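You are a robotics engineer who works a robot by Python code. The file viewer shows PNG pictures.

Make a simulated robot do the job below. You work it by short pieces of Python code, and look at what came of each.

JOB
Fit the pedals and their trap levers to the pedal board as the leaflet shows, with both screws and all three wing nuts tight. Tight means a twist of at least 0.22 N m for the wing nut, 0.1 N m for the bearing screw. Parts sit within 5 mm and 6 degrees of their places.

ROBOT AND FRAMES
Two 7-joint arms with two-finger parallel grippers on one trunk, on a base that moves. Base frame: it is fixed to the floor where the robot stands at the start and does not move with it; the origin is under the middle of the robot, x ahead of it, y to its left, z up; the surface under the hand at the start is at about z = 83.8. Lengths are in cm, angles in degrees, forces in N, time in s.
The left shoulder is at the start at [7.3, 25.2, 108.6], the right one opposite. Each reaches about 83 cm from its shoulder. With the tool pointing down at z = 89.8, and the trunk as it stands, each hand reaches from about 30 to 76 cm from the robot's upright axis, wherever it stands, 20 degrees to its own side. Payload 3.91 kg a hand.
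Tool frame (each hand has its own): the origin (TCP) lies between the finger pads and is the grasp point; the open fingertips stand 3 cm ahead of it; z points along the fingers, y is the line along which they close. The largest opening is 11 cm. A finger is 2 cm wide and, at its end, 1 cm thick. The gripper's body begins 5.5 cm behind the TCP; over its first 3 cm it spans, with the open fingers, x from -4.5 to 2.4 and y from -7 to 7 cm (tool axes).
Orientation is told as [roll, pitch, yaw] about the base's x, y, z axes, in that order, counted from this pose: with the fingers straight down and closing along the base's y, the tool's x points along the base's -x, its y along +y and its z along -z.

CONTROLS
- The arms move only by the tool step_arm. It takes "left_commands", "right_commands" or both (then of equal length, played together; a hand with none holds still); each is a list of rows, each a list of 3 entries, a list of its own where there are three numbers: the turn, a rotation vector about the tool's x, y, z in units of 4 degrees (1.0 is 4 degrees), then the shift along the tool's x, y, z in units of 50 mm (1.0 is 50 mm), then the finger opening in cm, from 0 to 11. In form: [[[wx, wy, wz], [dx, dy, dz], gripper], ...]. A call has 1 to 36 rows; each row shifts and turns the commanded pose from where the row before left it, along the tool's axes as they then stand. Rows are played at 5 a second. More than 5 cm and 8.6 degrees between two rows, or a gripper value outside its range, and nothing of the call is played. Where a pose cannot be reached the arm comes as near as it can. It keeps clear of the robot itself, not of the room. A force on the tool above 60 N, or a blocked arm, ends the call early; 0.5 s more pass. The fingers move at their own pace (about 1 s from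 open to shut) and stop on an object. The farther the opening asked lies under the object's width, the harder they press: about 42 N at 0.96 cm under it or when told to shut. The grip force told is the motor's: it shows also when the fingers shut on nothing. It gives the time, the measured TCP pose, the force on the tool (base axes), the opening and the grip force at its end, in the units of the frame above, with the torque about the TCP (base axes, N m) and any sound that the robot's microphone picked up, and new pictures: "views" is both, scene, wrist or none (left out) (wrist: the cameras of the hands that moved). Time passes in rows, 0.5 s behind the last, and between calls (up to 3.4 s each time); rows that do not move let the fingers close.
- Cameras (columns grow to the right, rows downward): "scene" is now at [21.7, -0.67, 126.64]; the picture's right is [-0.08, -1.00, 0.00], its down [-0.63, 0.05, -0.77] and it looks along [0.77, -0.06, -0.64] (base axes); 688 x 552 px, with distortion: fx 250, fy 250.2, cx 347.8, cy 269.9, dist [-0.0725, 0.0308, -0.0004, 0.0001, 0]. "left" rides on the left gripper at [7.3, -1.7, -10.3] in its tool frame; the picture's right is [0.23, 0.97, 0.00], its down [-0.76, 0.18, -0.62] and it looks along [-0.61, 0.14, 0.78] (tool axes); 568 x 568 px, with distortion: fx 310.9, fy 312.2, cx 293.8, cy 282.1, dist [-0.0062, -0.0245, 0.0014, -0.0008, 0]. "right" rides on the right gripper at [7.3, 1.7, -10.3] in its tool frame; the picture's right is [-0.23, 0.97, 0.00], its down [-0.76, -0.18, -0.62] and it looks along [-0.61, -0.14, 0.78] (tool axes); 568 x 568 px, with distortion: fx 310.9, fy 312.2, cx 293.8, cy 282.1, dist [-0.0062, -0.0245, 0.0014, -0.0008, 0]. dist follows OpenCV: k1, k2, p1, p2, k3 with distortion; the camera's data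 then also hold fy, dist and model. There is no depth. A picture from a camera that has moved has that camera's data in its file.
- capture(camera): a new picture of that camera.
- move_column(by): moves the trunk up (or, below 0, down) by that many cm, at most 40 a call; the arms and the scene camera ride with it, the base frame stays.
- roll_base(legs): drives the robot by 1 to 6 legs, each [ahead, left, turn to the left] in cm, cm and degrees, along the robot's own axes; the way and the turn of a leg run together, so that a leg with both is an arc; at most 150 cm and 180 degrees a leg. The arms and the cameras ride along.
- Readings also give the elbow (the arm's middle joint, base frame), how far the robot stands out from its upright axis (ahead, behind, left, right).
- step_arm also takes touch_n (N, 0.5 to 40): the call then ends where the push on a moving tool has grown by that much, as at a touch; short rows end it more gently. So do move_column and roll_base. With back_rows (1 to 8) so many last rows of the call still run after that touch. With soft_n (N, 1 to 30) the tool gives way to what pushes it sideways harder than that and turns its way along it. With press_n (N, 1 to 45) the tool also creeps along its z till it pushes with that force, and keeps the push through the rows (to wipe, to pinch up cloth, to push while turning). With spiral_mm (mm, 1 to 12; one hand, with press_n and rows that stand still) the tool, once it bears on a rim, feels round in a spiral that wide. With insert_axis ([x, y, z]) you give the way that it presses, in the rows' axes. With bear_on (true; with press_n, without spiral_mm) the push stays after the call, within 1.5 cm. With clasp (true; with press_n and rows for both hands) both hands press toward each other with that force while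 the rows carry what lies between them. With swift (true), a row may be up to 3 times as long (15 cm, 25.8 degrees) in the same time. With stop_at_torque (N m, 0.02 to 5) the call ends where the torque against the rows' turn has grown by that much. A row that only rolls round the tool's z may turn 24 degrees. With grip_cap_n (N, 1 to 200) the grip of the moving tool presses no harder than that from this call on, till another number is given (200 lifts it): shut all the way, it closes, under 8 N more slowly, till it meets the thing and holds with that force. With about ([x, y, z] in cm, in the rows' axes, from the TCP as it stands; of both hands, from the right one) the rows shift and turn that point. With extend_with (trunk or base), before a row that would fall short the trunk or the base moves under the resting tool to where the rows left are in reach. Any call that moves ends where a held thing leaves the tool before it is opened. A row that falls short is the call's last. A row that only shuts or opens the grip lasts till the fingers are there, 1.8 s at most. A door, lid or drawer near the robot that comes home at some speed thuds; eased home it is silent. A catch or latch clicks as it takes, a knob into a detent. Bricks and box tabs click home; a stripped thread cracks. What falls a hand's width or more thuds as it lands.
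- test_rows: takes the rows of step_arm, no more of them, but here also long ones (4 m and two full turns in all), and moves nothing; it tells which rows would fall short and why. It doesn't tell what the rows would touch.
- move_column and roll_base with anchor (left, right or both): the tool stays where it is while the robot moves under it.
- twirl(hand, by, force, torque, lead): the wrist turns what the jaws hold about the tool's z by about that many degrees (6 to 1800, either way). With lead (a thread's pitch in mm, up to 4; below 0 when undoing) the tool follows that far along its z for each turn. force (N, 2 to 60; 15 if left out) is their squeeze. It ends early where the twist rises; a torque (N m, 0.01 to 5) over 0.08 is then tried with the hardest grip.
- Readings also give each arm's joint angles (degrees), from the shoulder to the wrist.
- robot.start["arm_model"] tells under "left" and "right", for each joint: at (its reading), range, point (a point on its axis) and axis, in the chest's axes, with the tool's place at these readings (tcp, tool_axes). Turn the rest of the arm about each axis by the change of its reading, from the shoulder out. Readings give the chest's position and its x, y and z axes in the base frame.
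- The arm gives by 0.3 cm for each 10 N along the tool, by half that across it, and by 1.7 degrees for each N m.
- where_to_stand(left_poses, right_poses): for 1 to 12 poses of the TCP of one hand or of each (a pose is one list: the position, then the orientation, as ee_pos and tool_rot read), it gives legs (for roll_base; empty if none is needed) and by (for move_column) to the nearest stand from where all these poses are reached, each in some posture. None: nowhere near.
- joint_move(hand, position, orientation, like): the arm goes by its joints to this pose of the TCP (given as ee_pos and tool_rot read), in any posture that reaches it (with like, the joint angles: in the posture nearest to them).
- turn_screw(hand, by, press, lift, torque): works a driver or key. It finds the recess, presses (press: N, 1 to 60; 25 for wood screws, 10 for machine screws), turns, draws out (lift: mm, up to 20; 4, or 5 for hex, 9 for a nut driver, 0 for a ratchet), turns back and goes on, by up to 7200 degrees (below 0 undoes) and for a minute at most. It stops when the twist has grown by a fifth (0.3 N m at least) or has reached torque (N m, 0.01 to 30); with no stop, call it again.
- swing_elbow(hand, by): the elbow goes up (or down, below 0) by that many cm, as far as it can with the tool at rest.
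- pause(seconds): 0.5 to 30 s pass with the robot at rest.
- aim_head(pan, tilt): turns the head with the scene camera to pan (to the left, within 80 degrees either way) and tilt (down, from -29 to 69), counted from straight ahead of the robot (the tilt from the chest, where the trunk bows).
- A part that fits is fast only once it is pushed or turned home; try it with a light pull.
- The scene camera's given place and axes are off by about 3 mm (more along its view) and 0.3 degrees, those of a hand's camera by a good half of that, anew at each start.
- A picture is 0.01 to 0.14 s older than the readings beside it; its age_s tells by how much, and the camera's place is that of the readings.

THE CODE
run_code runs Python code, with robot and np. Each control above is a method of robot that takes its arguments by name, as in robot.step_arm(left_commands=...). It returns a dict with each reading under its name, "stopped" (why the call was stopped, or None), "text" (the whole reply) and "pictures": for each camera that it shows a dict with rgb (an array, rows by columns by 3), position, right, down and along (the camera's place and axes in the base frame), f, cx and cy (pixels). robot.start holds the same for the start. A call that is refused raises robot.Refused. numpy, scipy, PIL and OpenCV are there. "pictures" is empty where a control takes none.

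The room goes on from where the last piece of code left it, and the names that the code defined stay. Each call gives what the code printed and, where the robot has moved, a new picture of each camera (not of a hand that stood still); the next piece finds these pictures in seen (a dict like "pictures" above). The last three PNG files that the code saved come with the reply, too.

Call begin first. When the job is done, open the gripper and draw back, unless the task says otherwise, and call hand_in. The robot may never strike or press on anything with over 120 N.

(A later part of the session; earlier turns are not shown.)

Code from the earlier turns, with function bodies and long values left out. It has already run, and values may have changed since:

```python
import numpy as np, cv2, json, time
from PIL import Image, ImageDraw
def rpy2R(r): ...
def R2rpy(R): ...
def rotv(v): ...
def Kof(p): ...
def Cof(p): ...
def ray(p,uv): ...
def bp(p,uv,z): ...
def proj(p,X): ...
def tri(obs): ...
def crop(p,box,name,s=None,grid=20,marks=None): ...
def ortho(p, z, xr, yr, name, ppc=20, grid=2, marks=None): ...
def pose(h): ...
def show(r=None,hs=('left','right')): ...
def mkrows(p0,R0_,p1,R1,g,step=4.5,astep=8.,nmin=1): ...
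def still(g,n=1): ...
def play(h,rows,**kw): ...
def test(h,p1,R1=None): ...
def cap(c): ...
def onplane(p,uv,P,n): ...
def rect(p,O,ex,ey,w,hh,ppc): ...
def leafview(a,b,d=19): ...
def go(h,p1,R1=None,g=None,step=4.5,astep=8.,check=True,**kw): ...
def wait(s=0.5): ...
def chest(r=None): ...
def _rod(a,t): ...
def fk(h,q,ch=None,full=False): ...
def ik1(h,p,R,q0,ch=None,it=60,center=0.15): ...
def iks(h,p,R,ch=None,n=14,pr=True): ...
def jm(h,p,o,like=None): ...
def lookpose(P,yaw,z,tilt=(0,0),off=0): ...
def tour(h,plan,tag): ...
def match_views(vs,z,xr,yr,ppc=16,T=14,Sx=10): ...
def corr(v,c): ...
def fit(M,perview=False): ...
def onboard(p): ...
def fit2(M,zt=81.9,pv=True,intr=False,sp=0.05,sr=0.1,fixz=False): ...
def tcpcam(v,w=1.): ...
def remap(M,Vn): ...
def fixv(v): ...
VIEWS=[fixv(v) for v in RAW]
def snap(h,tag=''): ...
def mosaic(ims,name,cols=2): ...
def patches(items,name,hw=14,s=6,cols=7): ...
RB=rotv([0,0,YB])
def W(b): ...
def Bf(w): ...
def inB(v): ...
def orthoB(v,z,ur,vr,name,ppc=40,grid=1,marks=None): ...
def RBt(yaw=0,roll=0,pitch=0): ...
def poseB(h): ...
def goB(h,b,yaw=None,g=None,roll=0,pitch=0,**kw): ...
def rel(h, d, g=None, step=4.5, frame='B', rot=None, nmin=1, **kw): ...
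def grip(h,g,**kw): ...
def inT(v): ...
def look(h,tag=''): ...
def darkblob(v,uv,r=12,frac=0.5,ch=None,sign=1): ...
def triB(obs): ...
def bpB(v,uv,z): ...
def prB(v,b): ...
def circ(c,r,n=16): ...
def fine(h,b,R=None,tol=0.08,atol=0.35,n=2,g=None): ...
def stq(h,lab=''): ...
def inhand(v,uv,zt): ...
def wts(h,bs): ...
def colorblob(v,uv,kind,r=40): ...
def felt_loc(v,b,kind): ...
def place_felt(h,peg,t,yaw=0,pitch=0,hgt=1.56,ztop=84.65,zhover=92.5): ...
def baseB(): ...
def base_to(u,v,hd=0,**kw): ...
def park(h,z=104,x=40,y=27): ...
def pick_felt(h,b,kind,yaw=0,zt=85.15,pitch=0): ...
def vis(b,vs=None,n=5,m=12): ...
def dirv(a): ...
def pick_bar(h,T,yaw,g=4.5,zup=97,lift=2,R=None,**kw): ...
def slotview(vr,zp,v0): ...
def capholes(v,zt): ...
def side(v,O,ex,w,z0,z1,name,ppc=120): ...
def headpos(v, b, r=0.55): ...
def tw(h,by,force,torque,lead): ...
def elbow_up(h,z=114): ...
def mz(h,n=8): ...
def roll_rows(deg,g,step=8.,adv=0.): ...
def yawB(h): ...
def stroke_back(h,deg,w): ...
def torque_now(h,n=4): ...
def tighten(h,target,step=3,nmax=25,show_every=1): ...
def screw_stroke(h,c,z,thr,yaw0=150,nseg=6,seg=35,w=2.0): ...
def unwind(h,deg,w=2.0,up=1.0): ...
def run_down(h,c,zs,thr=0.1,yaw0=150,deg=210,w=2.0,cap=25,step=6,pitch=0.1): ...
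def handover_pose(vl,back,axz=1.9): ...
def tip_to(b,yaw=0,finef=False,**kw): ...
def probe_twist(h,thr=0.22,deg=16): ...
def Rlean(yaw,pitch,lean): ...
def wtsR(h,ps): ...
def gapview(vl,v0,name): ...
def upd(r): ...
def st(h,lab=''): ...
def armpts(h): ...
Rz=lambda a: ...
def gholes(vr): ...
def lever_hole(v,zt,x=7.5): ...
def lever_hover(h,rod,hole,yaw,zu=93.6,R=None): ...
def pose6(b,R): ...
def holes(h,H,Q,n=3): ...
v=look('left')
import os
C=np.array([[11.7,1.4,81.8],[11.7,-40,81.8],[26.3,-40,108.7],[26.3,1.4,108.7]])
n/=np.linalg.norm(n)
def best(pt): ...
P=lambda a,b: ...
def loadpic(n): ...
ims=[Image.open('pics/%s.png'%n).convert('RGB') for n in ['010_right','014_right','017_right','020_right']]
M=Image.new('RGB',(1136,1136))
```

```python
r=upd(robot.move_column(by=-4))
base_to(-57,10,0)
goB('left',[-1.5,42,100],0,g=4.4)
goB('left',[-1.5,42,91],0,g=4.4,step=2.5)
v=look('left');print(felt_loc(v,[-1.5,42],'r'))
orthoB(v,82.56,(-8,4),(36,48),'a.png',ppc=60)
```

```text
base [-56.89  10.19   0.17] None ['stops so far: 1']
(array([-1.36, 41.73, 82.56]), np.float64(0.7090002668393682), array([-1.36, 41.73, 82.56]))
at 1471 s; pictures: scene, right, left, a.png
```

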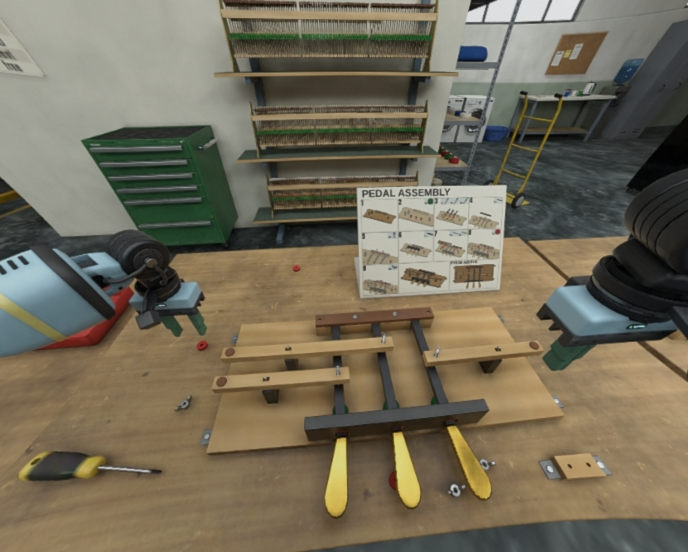

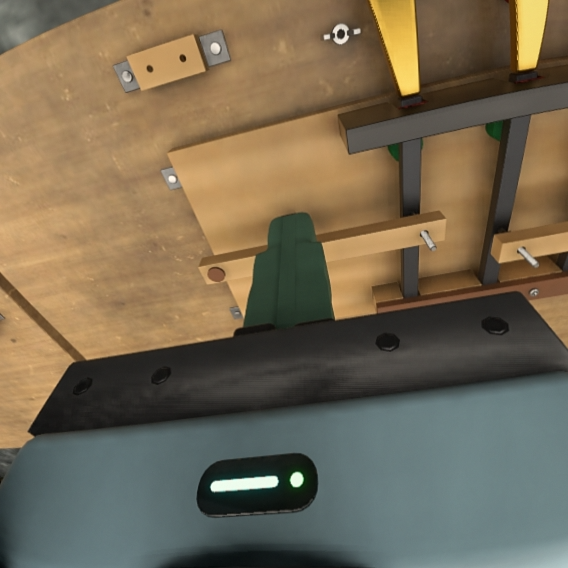

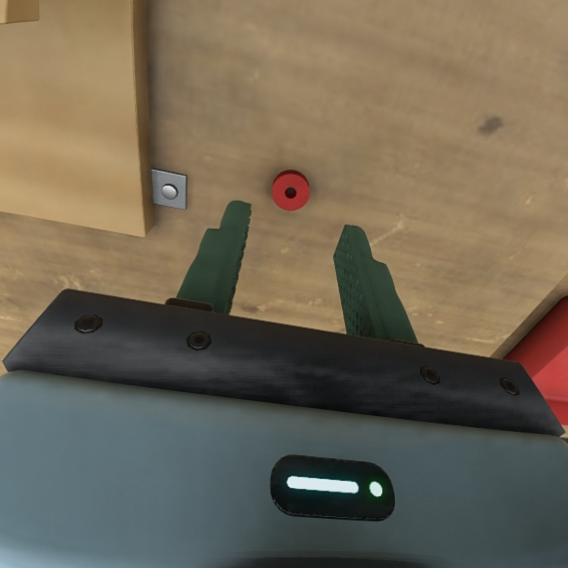

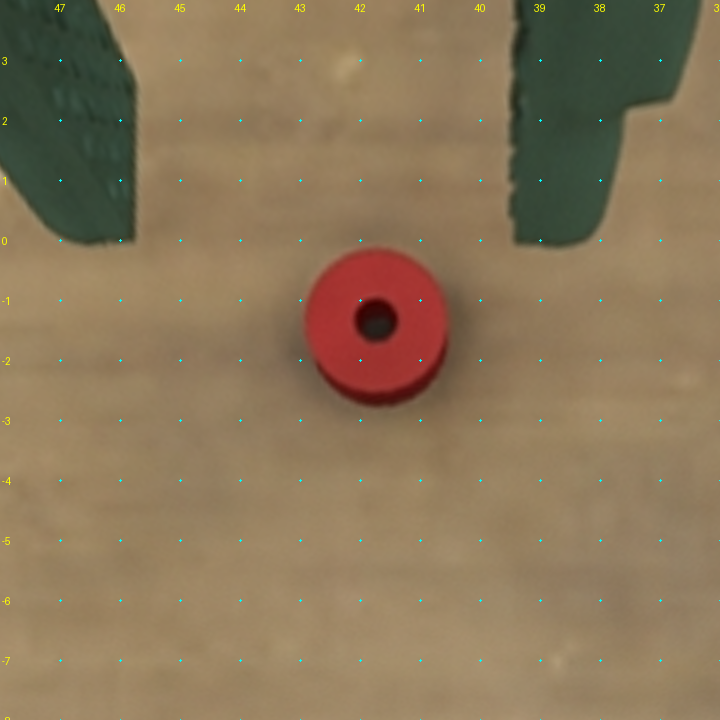

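```python
tr=pick_felt('left',[-1.36,41.73],'r',yaw=0,zt=85.05)
v=VIEWS[-1];crop(v,(240,160,360,290),'a.png',s=7,marks=[proj(inT(v),tr)])
```

```text
tcp [-1.35 41.85 84.96] [-1.36 41.73 85.05]
grip l B [-1.38 41.85 84.98] [ 0.   0.1 -0.3] F [0.1 0.  1.2] M [-0.02  0.01 -0.01] w 2.18 g 12.5 
hole top in tool [ 0.04 -0.    2.4 ]
after lift [-0.06  0.03  2.4 ]
 l B [-1.33 41.76 93.05] [ 0.   0.1 -0.4] F [ 1.3 -0.5  0.5] M [ 0.   -0.01  0.  ] w 2.18 g 12.4
at 1480 s; pictures: scene, left, a.png
```

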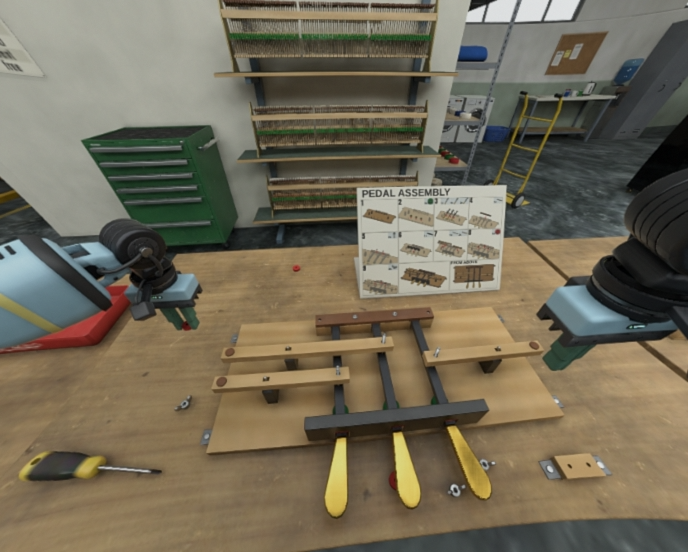

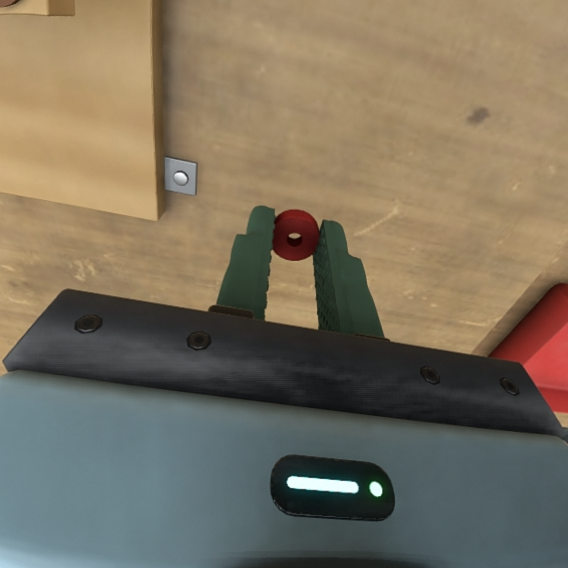

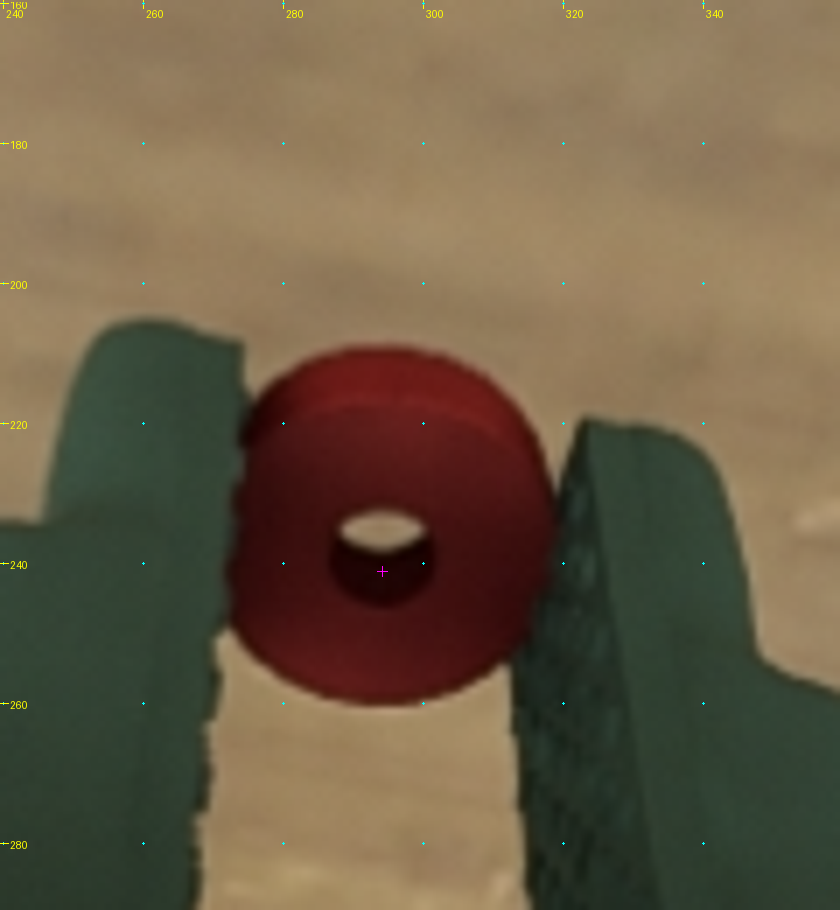

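```python
tr=np.array([0.04,0.01,2.4])
def felt_hover(h,rod,t,yaw=0,pitch=0,gap=2.2,hgt=0.76,R=None):
    R=RBt(yaw,0,pitch) if R is None else R
    off=RB.T@R@t;off[2]-=hgt
    T=np.array([rod[0],rod[1],rod[2]+gap])-off
    go(h,W(T+[0,0,1.5]),R,step=3.5)
    v=fine(h,T,R,tol=0.06,n=3);st(h)
    print('underside',Bf(v['tcp'])+off)
    p=prB(v,rod)
    crop(v,(p[0]-45,p[1]-35,p[0]+45,p[1]+65),'a.png',s=9,marks=[p])
    return v,off
goB('left',[-1.4,41.7,101],0)
v,off=felt_hover('left',[-14.97,9.5,93.25],tr)
```

```text
l B [-14.82   9.52  98.63] [0.  0.2 0.2] F [ 0.3 -0.6 -0.7] M [0.03 0.03 0.01] w 2.18 g 12.5 
underside [-14.87   9.5   95.46]
at 1487 s; pictures: scene, left, a.png
```

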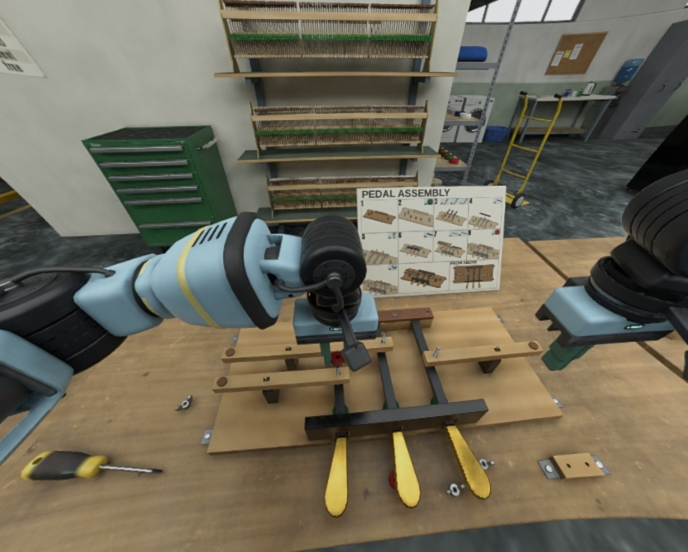

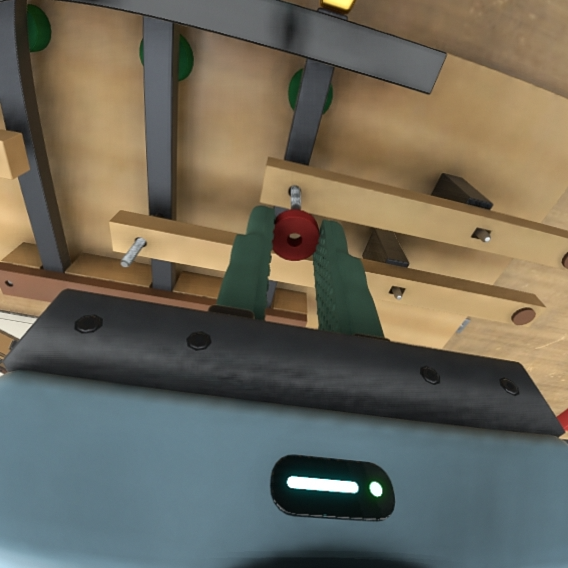

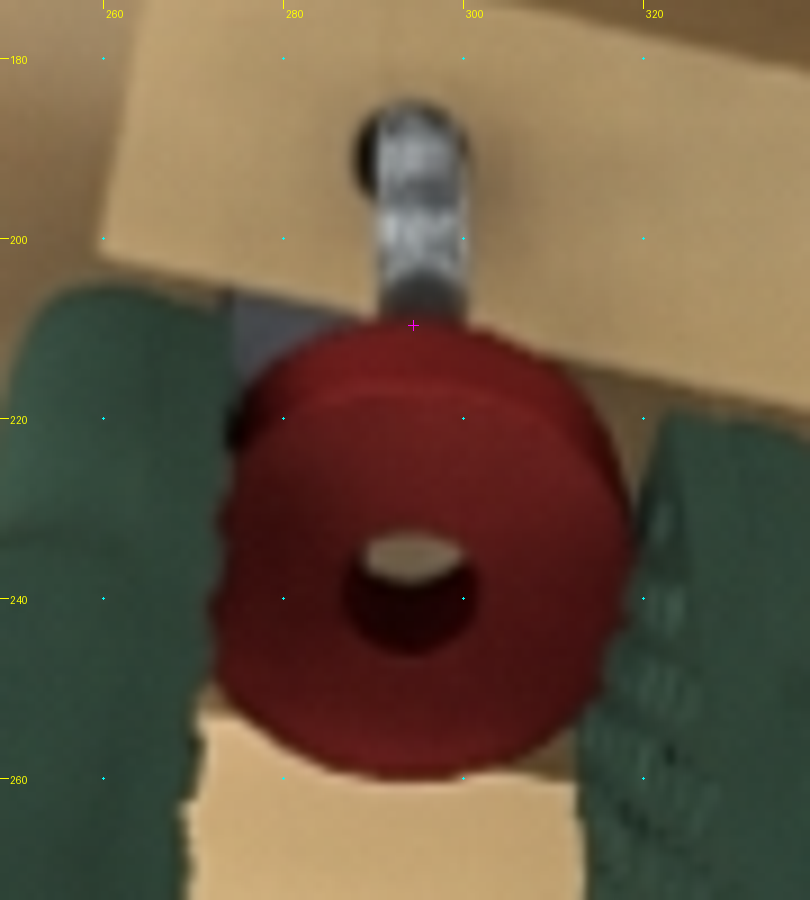

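```python
def felt_down(h,rod,off,R):
    T=np.array([rod[0],rod[1],93.6])-off
    rel(h,T-Bf(VIEWS[-1]['tcp']),step=0.6)
    v=fine(h,T,R,tol=0.05,n=3);print('underside',Bf(v['tcp'])+off)
    r=rel(h,[0,0,-1.2],step=0.1,touch_n=3);st(h)
    v=look(h);print('underside',Bf(v['tcp'])+off)
    crop(v,(250,170,340,270),'a.png',s=9)
    return r
r=felt_down('left',[-14.97,9.54,93.25],off,RBt(0))
```

```text
underside [-15.02   9.63  93.61]
 l B [-14.95   9.57  95.62] [0.1 0.2 0.2] F [0.7 0.5 0. ] M [-0.01 -0.02  0.02] w 2.18 g 12.4 
underside [-15.04   9.56  92.45]
at 1495 s; pictures: scene, left, a.png
```

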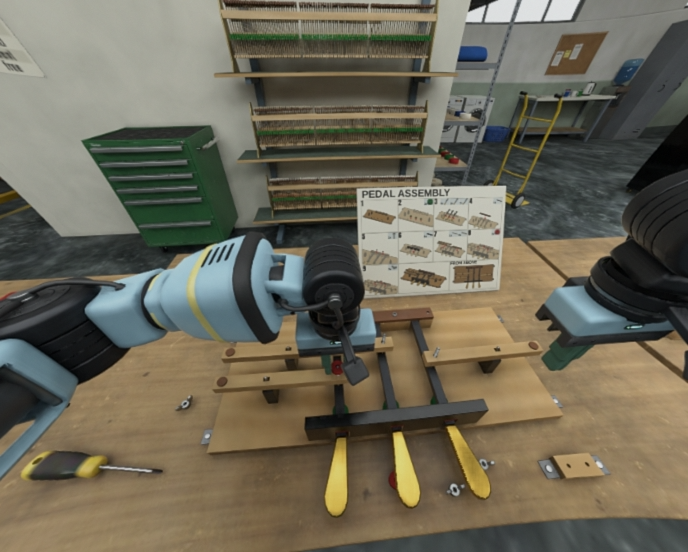

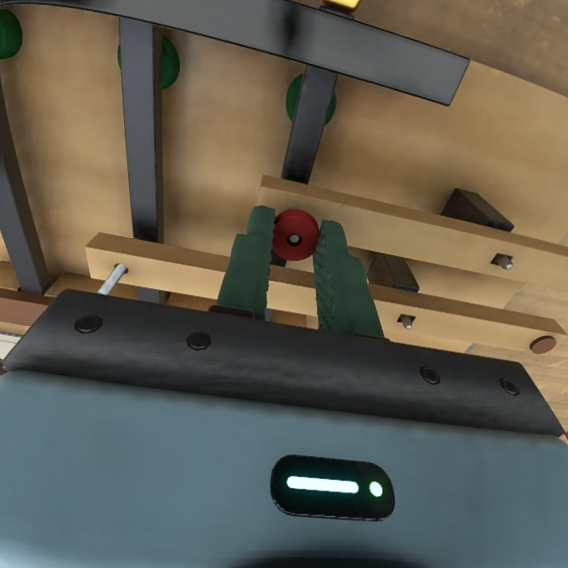

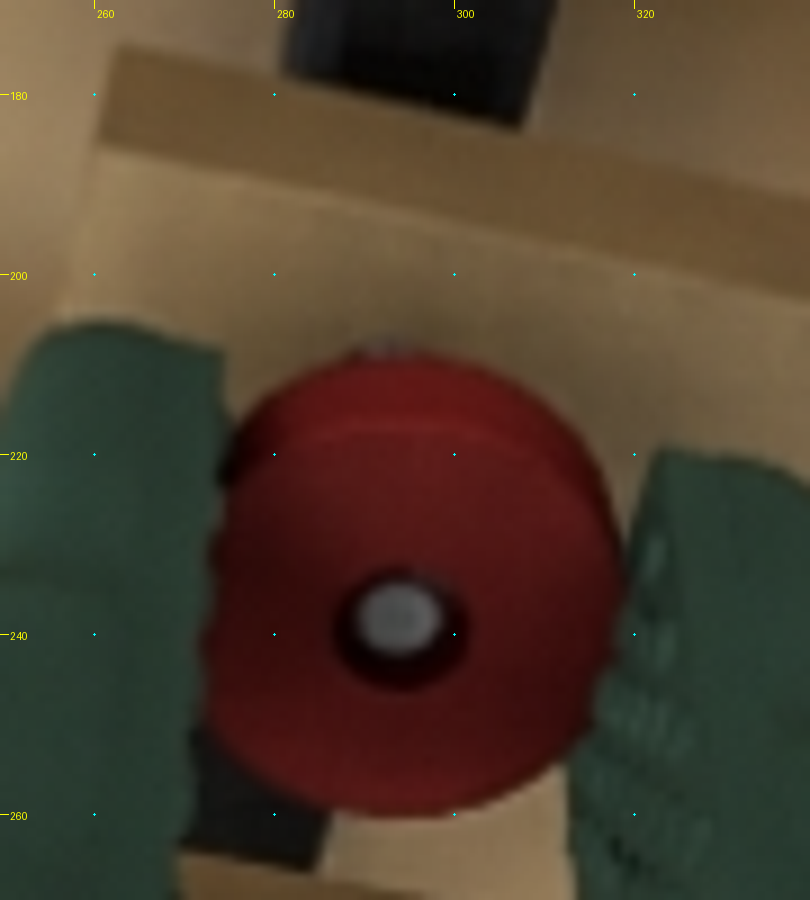

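```python
def felt_finish(h,off):
    r=rel(h,[0,0,-1.6],step=0.2,touch_n=4);st(h)
    if not r['stopped']: r=rel(h,[0,0,-0.6],step=0.07,touch_n=2.5);st(h)
    v=look(h);z=(Bf(v['tcp'])+off)[2];print('underside',Bf(v['tcp'])+off)
    if z<90.85:
        grip(h,3.6);rel(h,[0,0,7],step=1.5);v=look(h)
        crop(v,(230,110,360,240),'a.png',s=7)
felt_finish('left',off)
```

```text
l B [-14.87   9.48  94.07] [0.  0.2 0.2] F [-0.7 -0.5  0.2] M [0.01 0.01 0.01] w 2.18 g 12.4 
STOP stopped in row 7 (left hand): the force on the tool changed by as much as was asked; the commanded pose now lies on the row's line, as far along as the tool got
 l B [-14.88   9.47  93.84] [0.  0.2 0.2] F [-0.5  0.7  0.9] M [-0.04 -0.01  0.02] w 2.18 g 12.5 
underside [-14.98   9.56  90.63]
at 1501 s; pictures: scene, left, a.png
```

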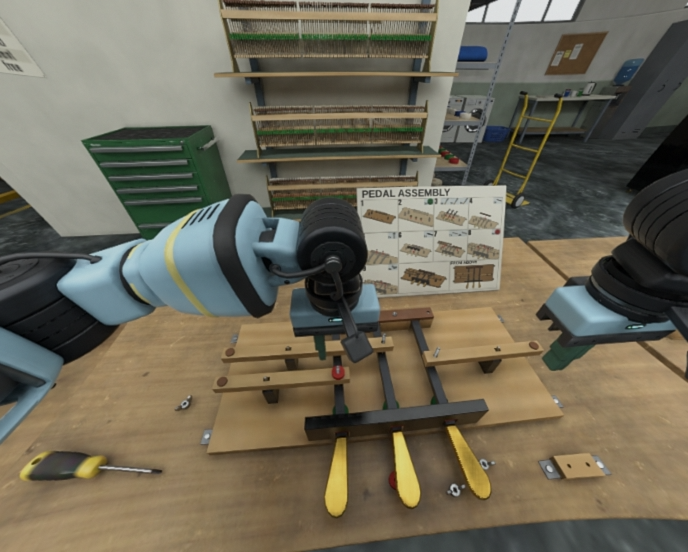

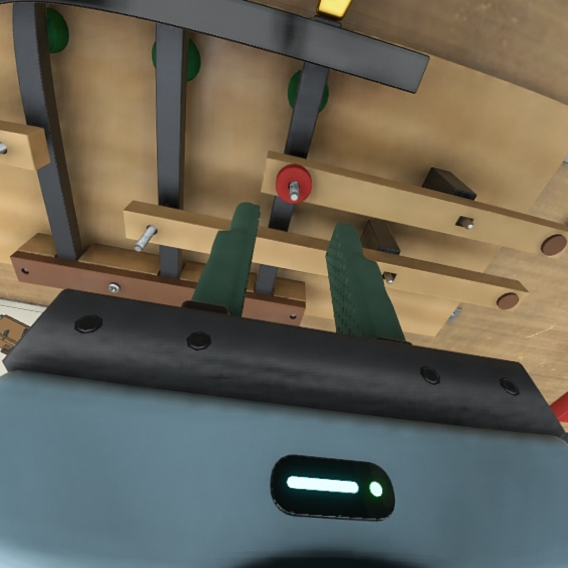

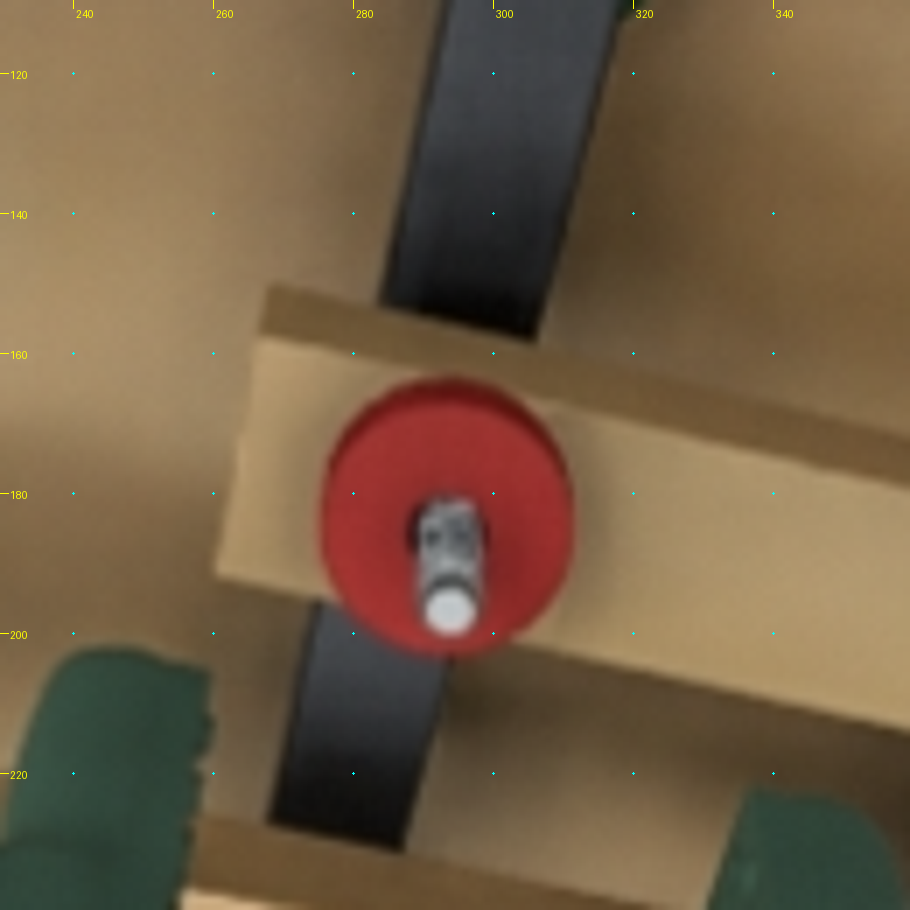

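```python
goB('left',[-15,25,104],0,g=4.4)
r=upd(robot.move_column(by=4))
base_to(-62,13,-28)
base_to(-47.5,14,-28,touch_n=10);st('left');st('right')
print(test('left',W([26,20.9,85.0]),RBt(0)))
goB('left',[15,20.9,100],0)
goB('left',[26,20.9,90],0,step=3)
v=look('left');b,d,c=felt_loc(v,[26,20.9],'r');print(b,d,c)
```

```text
base [-61.76  13.07 -27.93] None ['stops so far: 1']
base [-47.79  14.01 -28.23] None ['stops so far: 1']
 l B [ -3.96   7.36 107.97] [ -0.2  -0.2 -27.9] F [-0.5  0.3 -0.6] M [-0.01 -0.01 -0.02] w 4.38 g 0.1 
 r B [-31.89 -28.58 109.87] [ -0.   -0.3 -27.9] F [-0.8 -0.5 -0.5] M [ 0.01  0.   -0.01] w 0.0 g 30.8 
every row is in reach
[25.96 20.91 82.56] 0.7031468822771938 [25.96 20.91 82.56]
at 1513 s; pictures: scene, right, left
```

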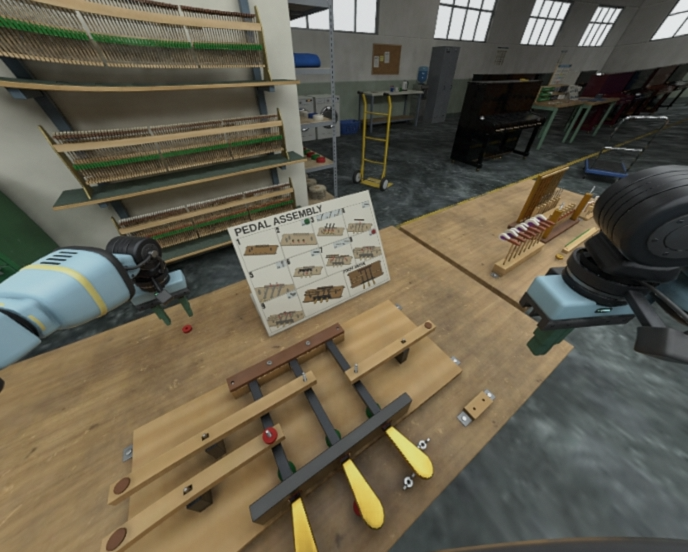

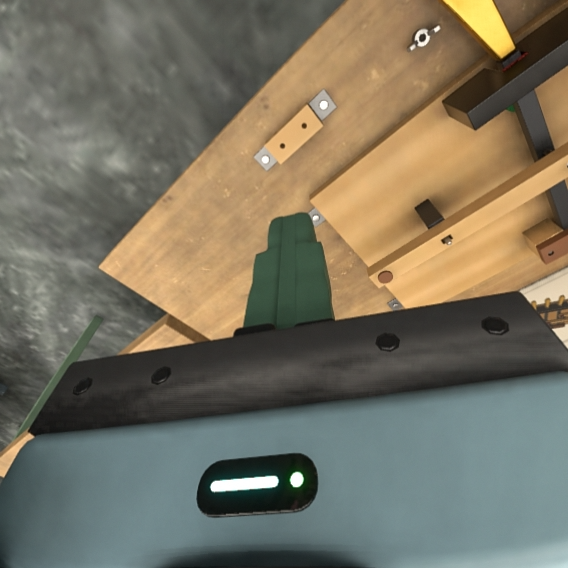

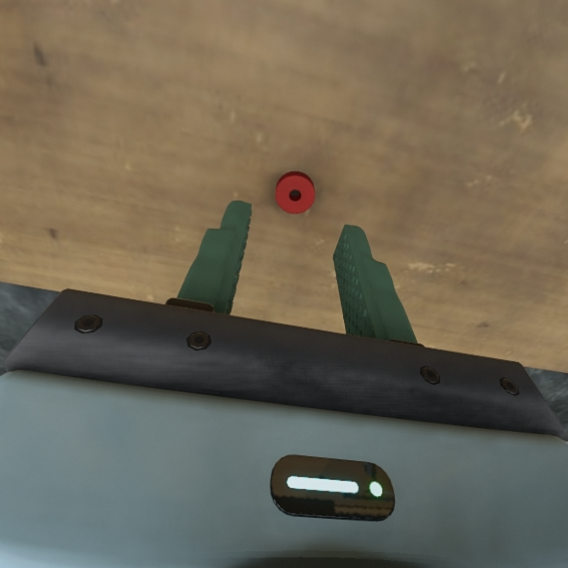

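```python
tr=pick_felt('left',b,'r',yaw=0,zt=85.07)
v=VIEWS[-1];crop(v,(240,160,360,290),'b.png',s=7,marks=[proj(inT(v),tr)])
goB('left',[0,20,106],-20,step=3.5)
base_to(-62,10,-28);base_to(-60,-6,0)
r=upd(robot.move_column(by=-4));st('left');st('right')
```

```text
tcp [25.9  20.96 84.98] [25.96 20.91 85.07]
grip l B [26.   20.88 84.95] [-0.2  0.   0.1] F [-0.   0.1  0.1] M [0.03 0.   0.  ] w 2.19 g 12.2 
hole top in tool [-0.03 -0.02  2.43]
after lift [-0.12  0.02  2.43]
 l B [25.99 20.9  93.05] [-0.4 -0.2  0.1] F [-1.   0.6  0.3] M [-0.04  0.02  0.  ] w 2.19 g 12.4 
base [-61.91   9.95 -28.13] None ['stops so far: 1']
base [-60.03  -5.86   0.17] None ['stops so far: 1']
 l B [-20.71  21.74 102.19] [-0.1  0.   8.4] F [ 0.1 -1.4  0.2] M [-0.02  0.01  0.01] w 2.19 g 11.6 
 r B [-25.85 -36.25 105.97] [-0.1 -0.4  0.1] F [ 0.4  0.3 -0.1] M [ 0.01  0.01 -0.02] w 0.0 g 30.3
at 1532 s; pictures: scene, right, left, b.png
```

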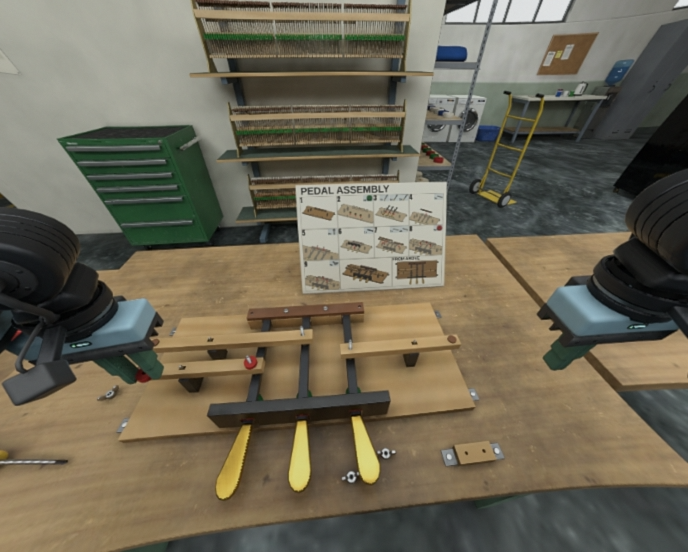

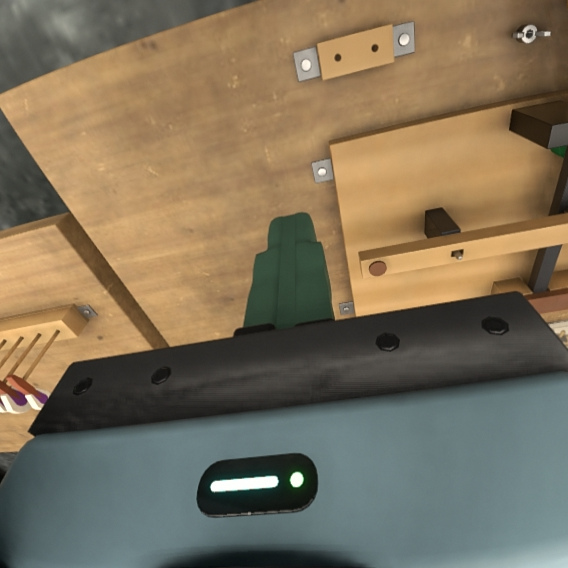

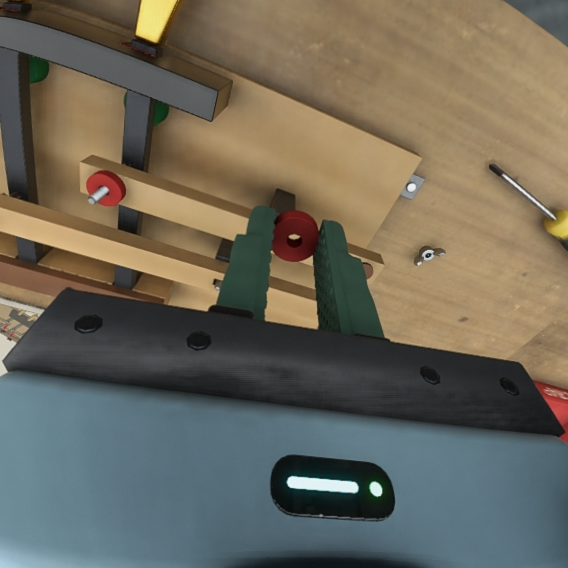

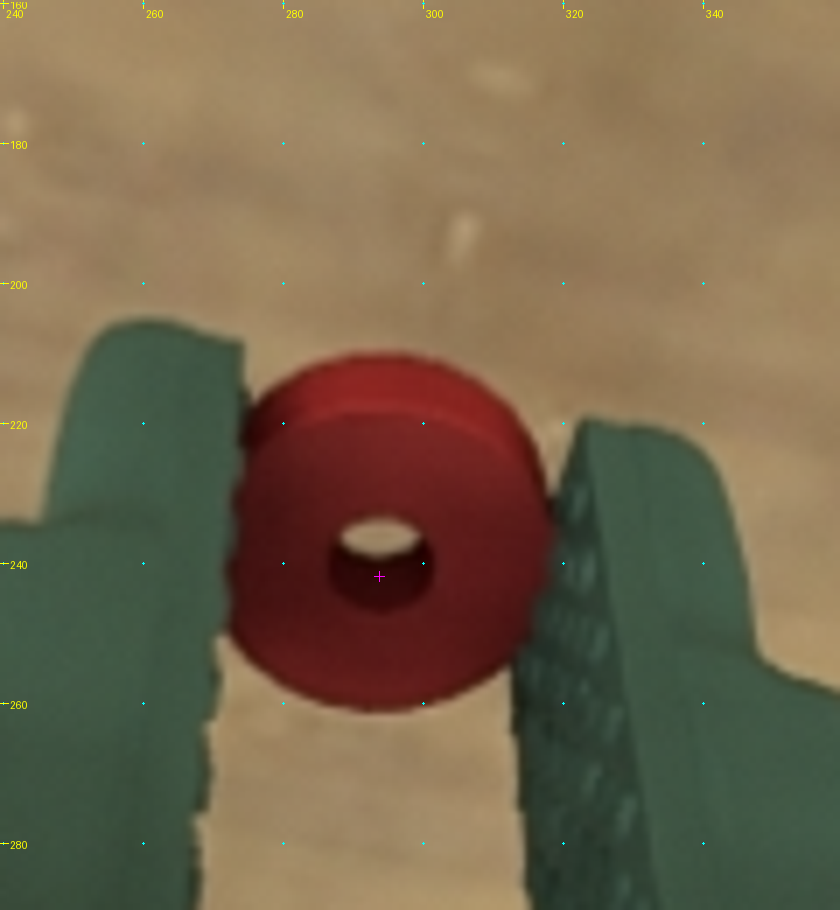

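```python
tr=np.array([-0.02,0.0,2.43])
v,off=felt_hover('left',[-8.98,0.02,93.25],tr,gap=2.8)
```

```text
off left [ 0.03 -0.2  -0.29] 0.5
 l B [-8.91 -0.02 99.33] [-0.1  0.1  0.1] F [ 0.  -0.1  0.3] M [ 0.01 -0.02  0.02] w 2.19 g 12.1 
underside [-8.97 -0.   96.09]
at 1537 s; pictures: scene, left, a.png
```

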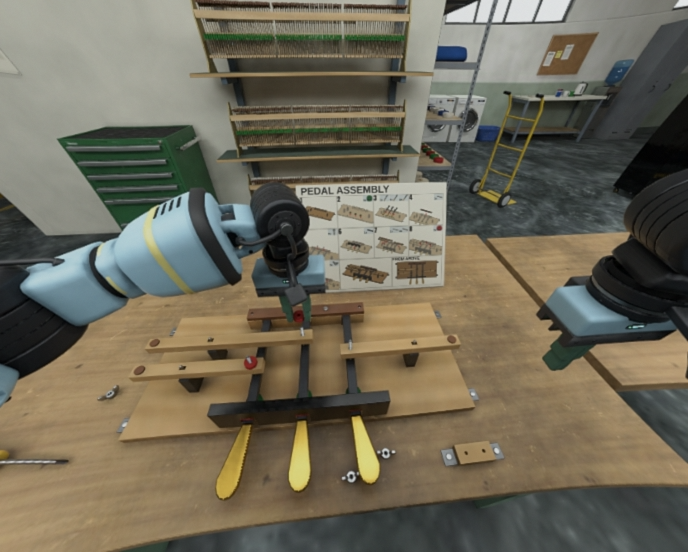

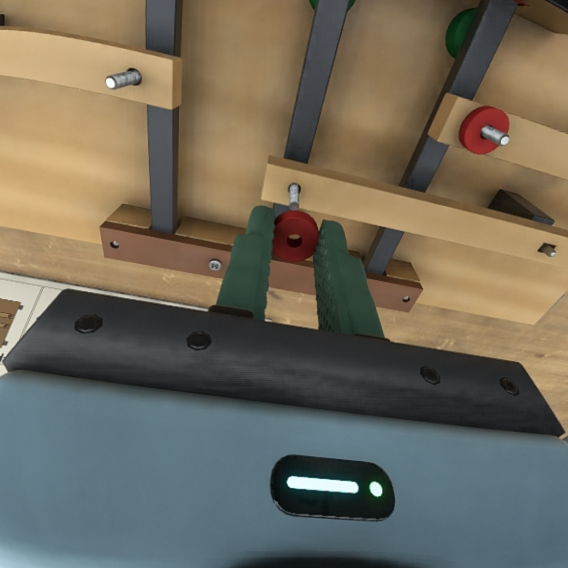

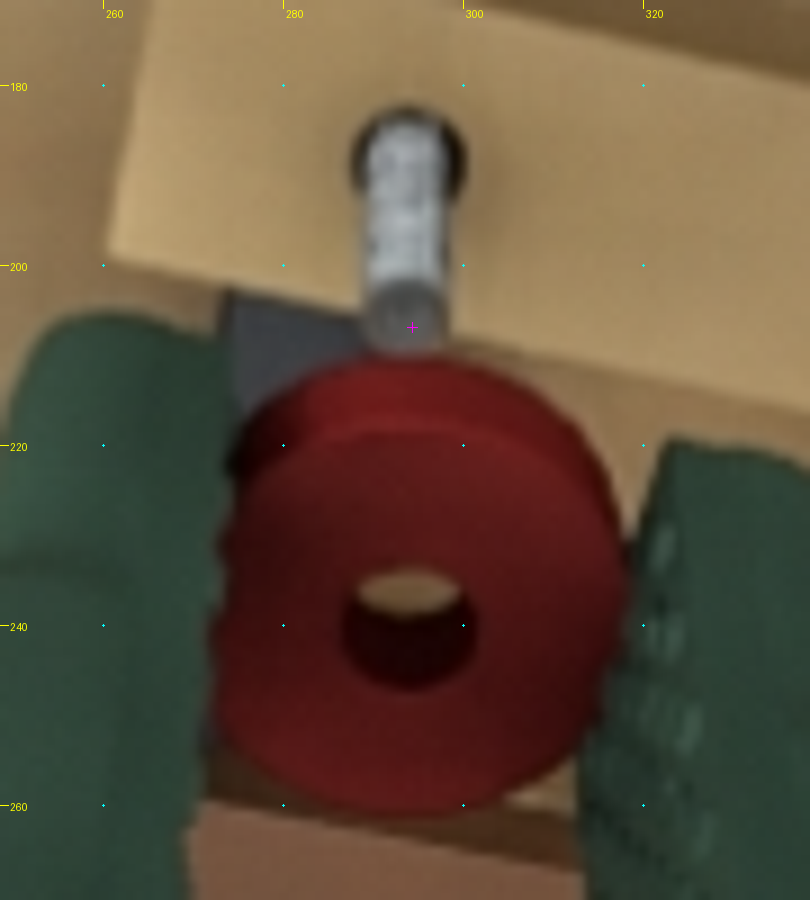

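```python
r=felt_down('left',[-9.0,0.0,93.25],off,RBt(0))
Image.open('a.png').save('b.png')
if not r['stopped']: felt_finish('left',off)
```

```text
underside [-9.02  0.01 93.6 ]
 l B [-8.93  0.03 95.59] [-0.1  0.1  0.1] F [ 0.1  0.4 -0.4] M [ 0.01 -0.01  0.01] w 2.19 g 12.2 
underside [-9.03  0.02 92.43]
 l B [-9.08 -0.06 93.95] [-0.1  0.1  0.1] F [-0.1  0.6 -0.1] M [-0.01 -0.01  0.01] w 2.19 g 12.6 
STOP stopped in row 6 (left hand): the force on the tool changed by as much as was asked; the commanded pose now lies on the row's line, as far along as the tool got
 l B [-9.07  0.06 93.72] [-0.1  0.1  0.1] F [-0.8  0.3  0.6] M [0.01 0.   0.01] w 2.19 g 12.1 
underside [-9.09  0.07 90.56]
at 1551 s; pictures: scene, left, b.png, a.png
```

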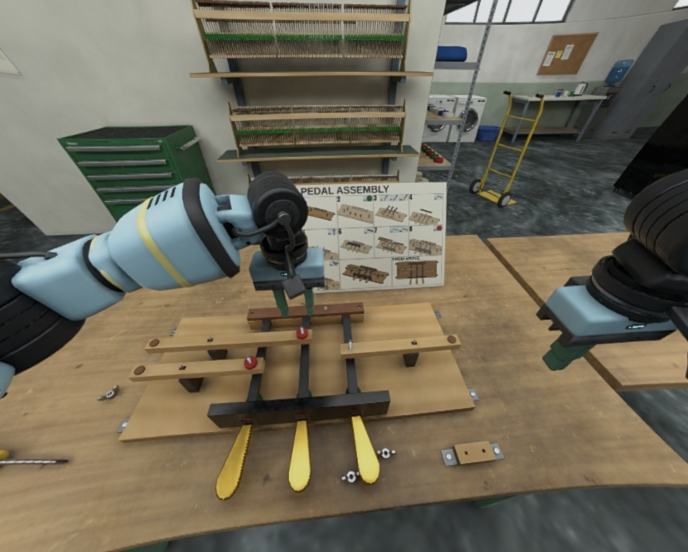

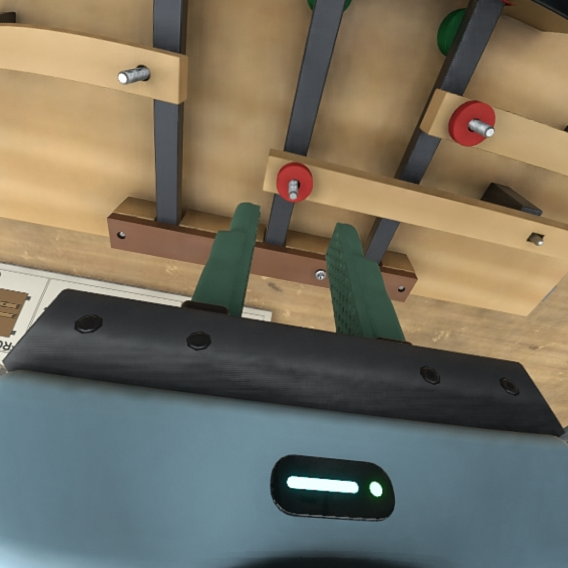

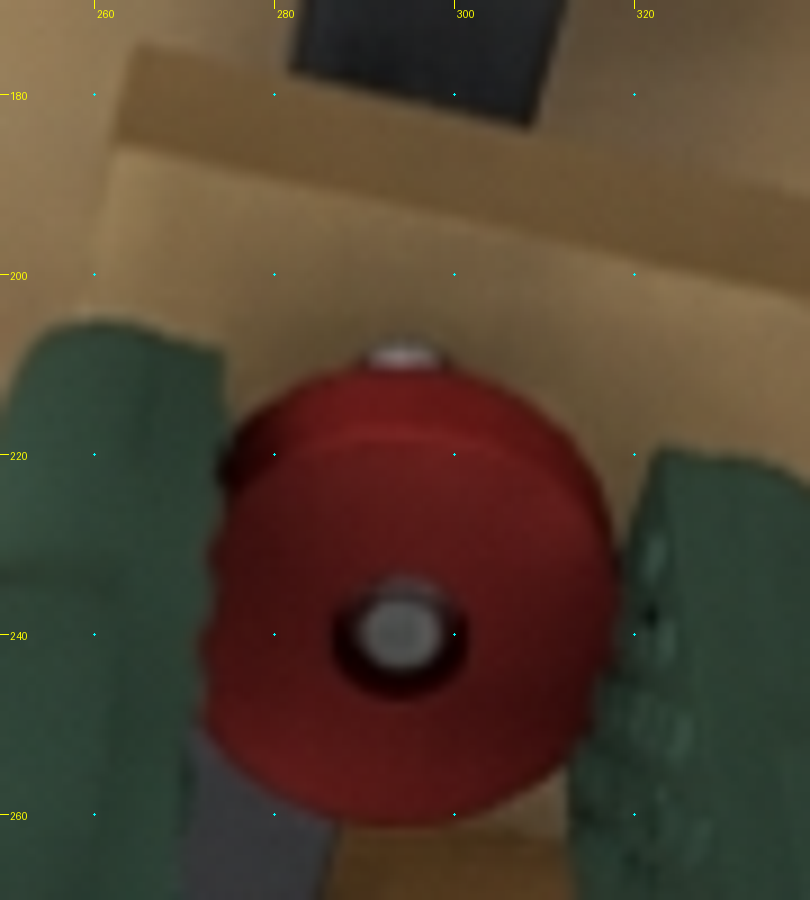

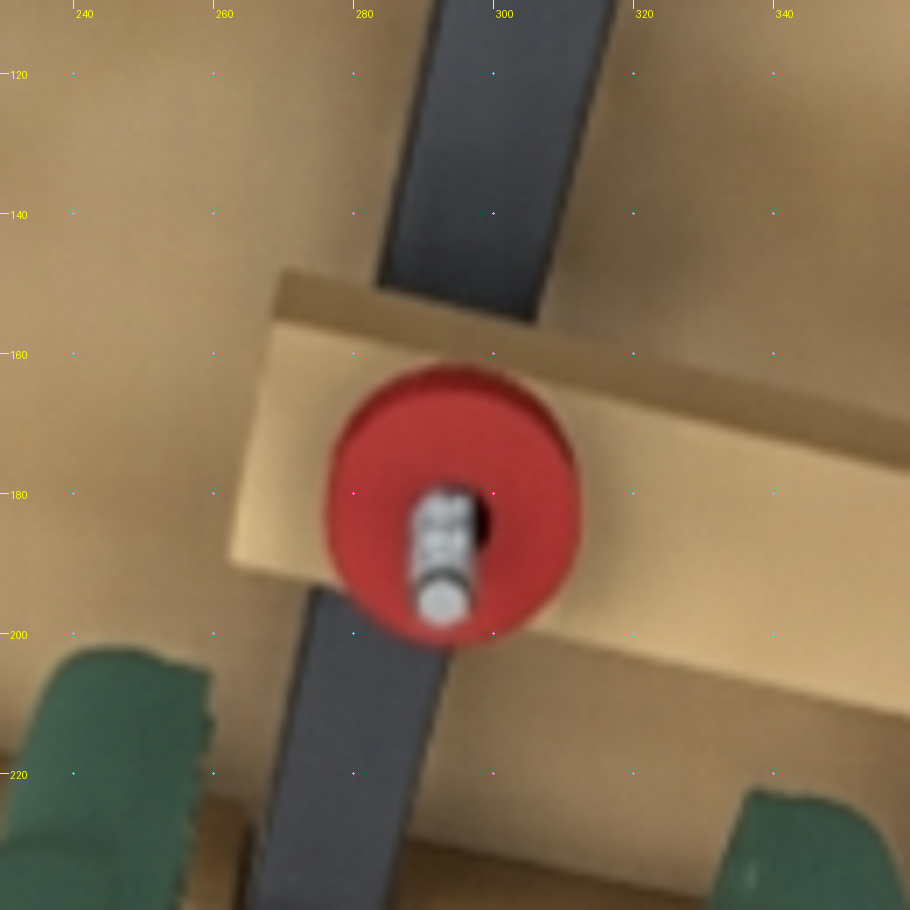

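```python
goB('left',[-20,0,102],0)
base_to(-72,-12,0)
VT=[]
goB('left',[-31,4,97],90,g=8)
v=look('left');VT.append(v)
orthoB(v,81.8,(-39,-23),(-6,12),'a.png',ppc=50)
goB('left',[-31,-1,95],90,g=8)
v=look('left');VT.append(v)
orthoB(v,82.5,(-39,-23),(-12,6),'b.png',ppc=50)
```

```text
base [-71.96 -11.8   -0.03] None ['stops so far: 1']
at 1559 s; pictures: scene, right, left, a.png, b.png
```

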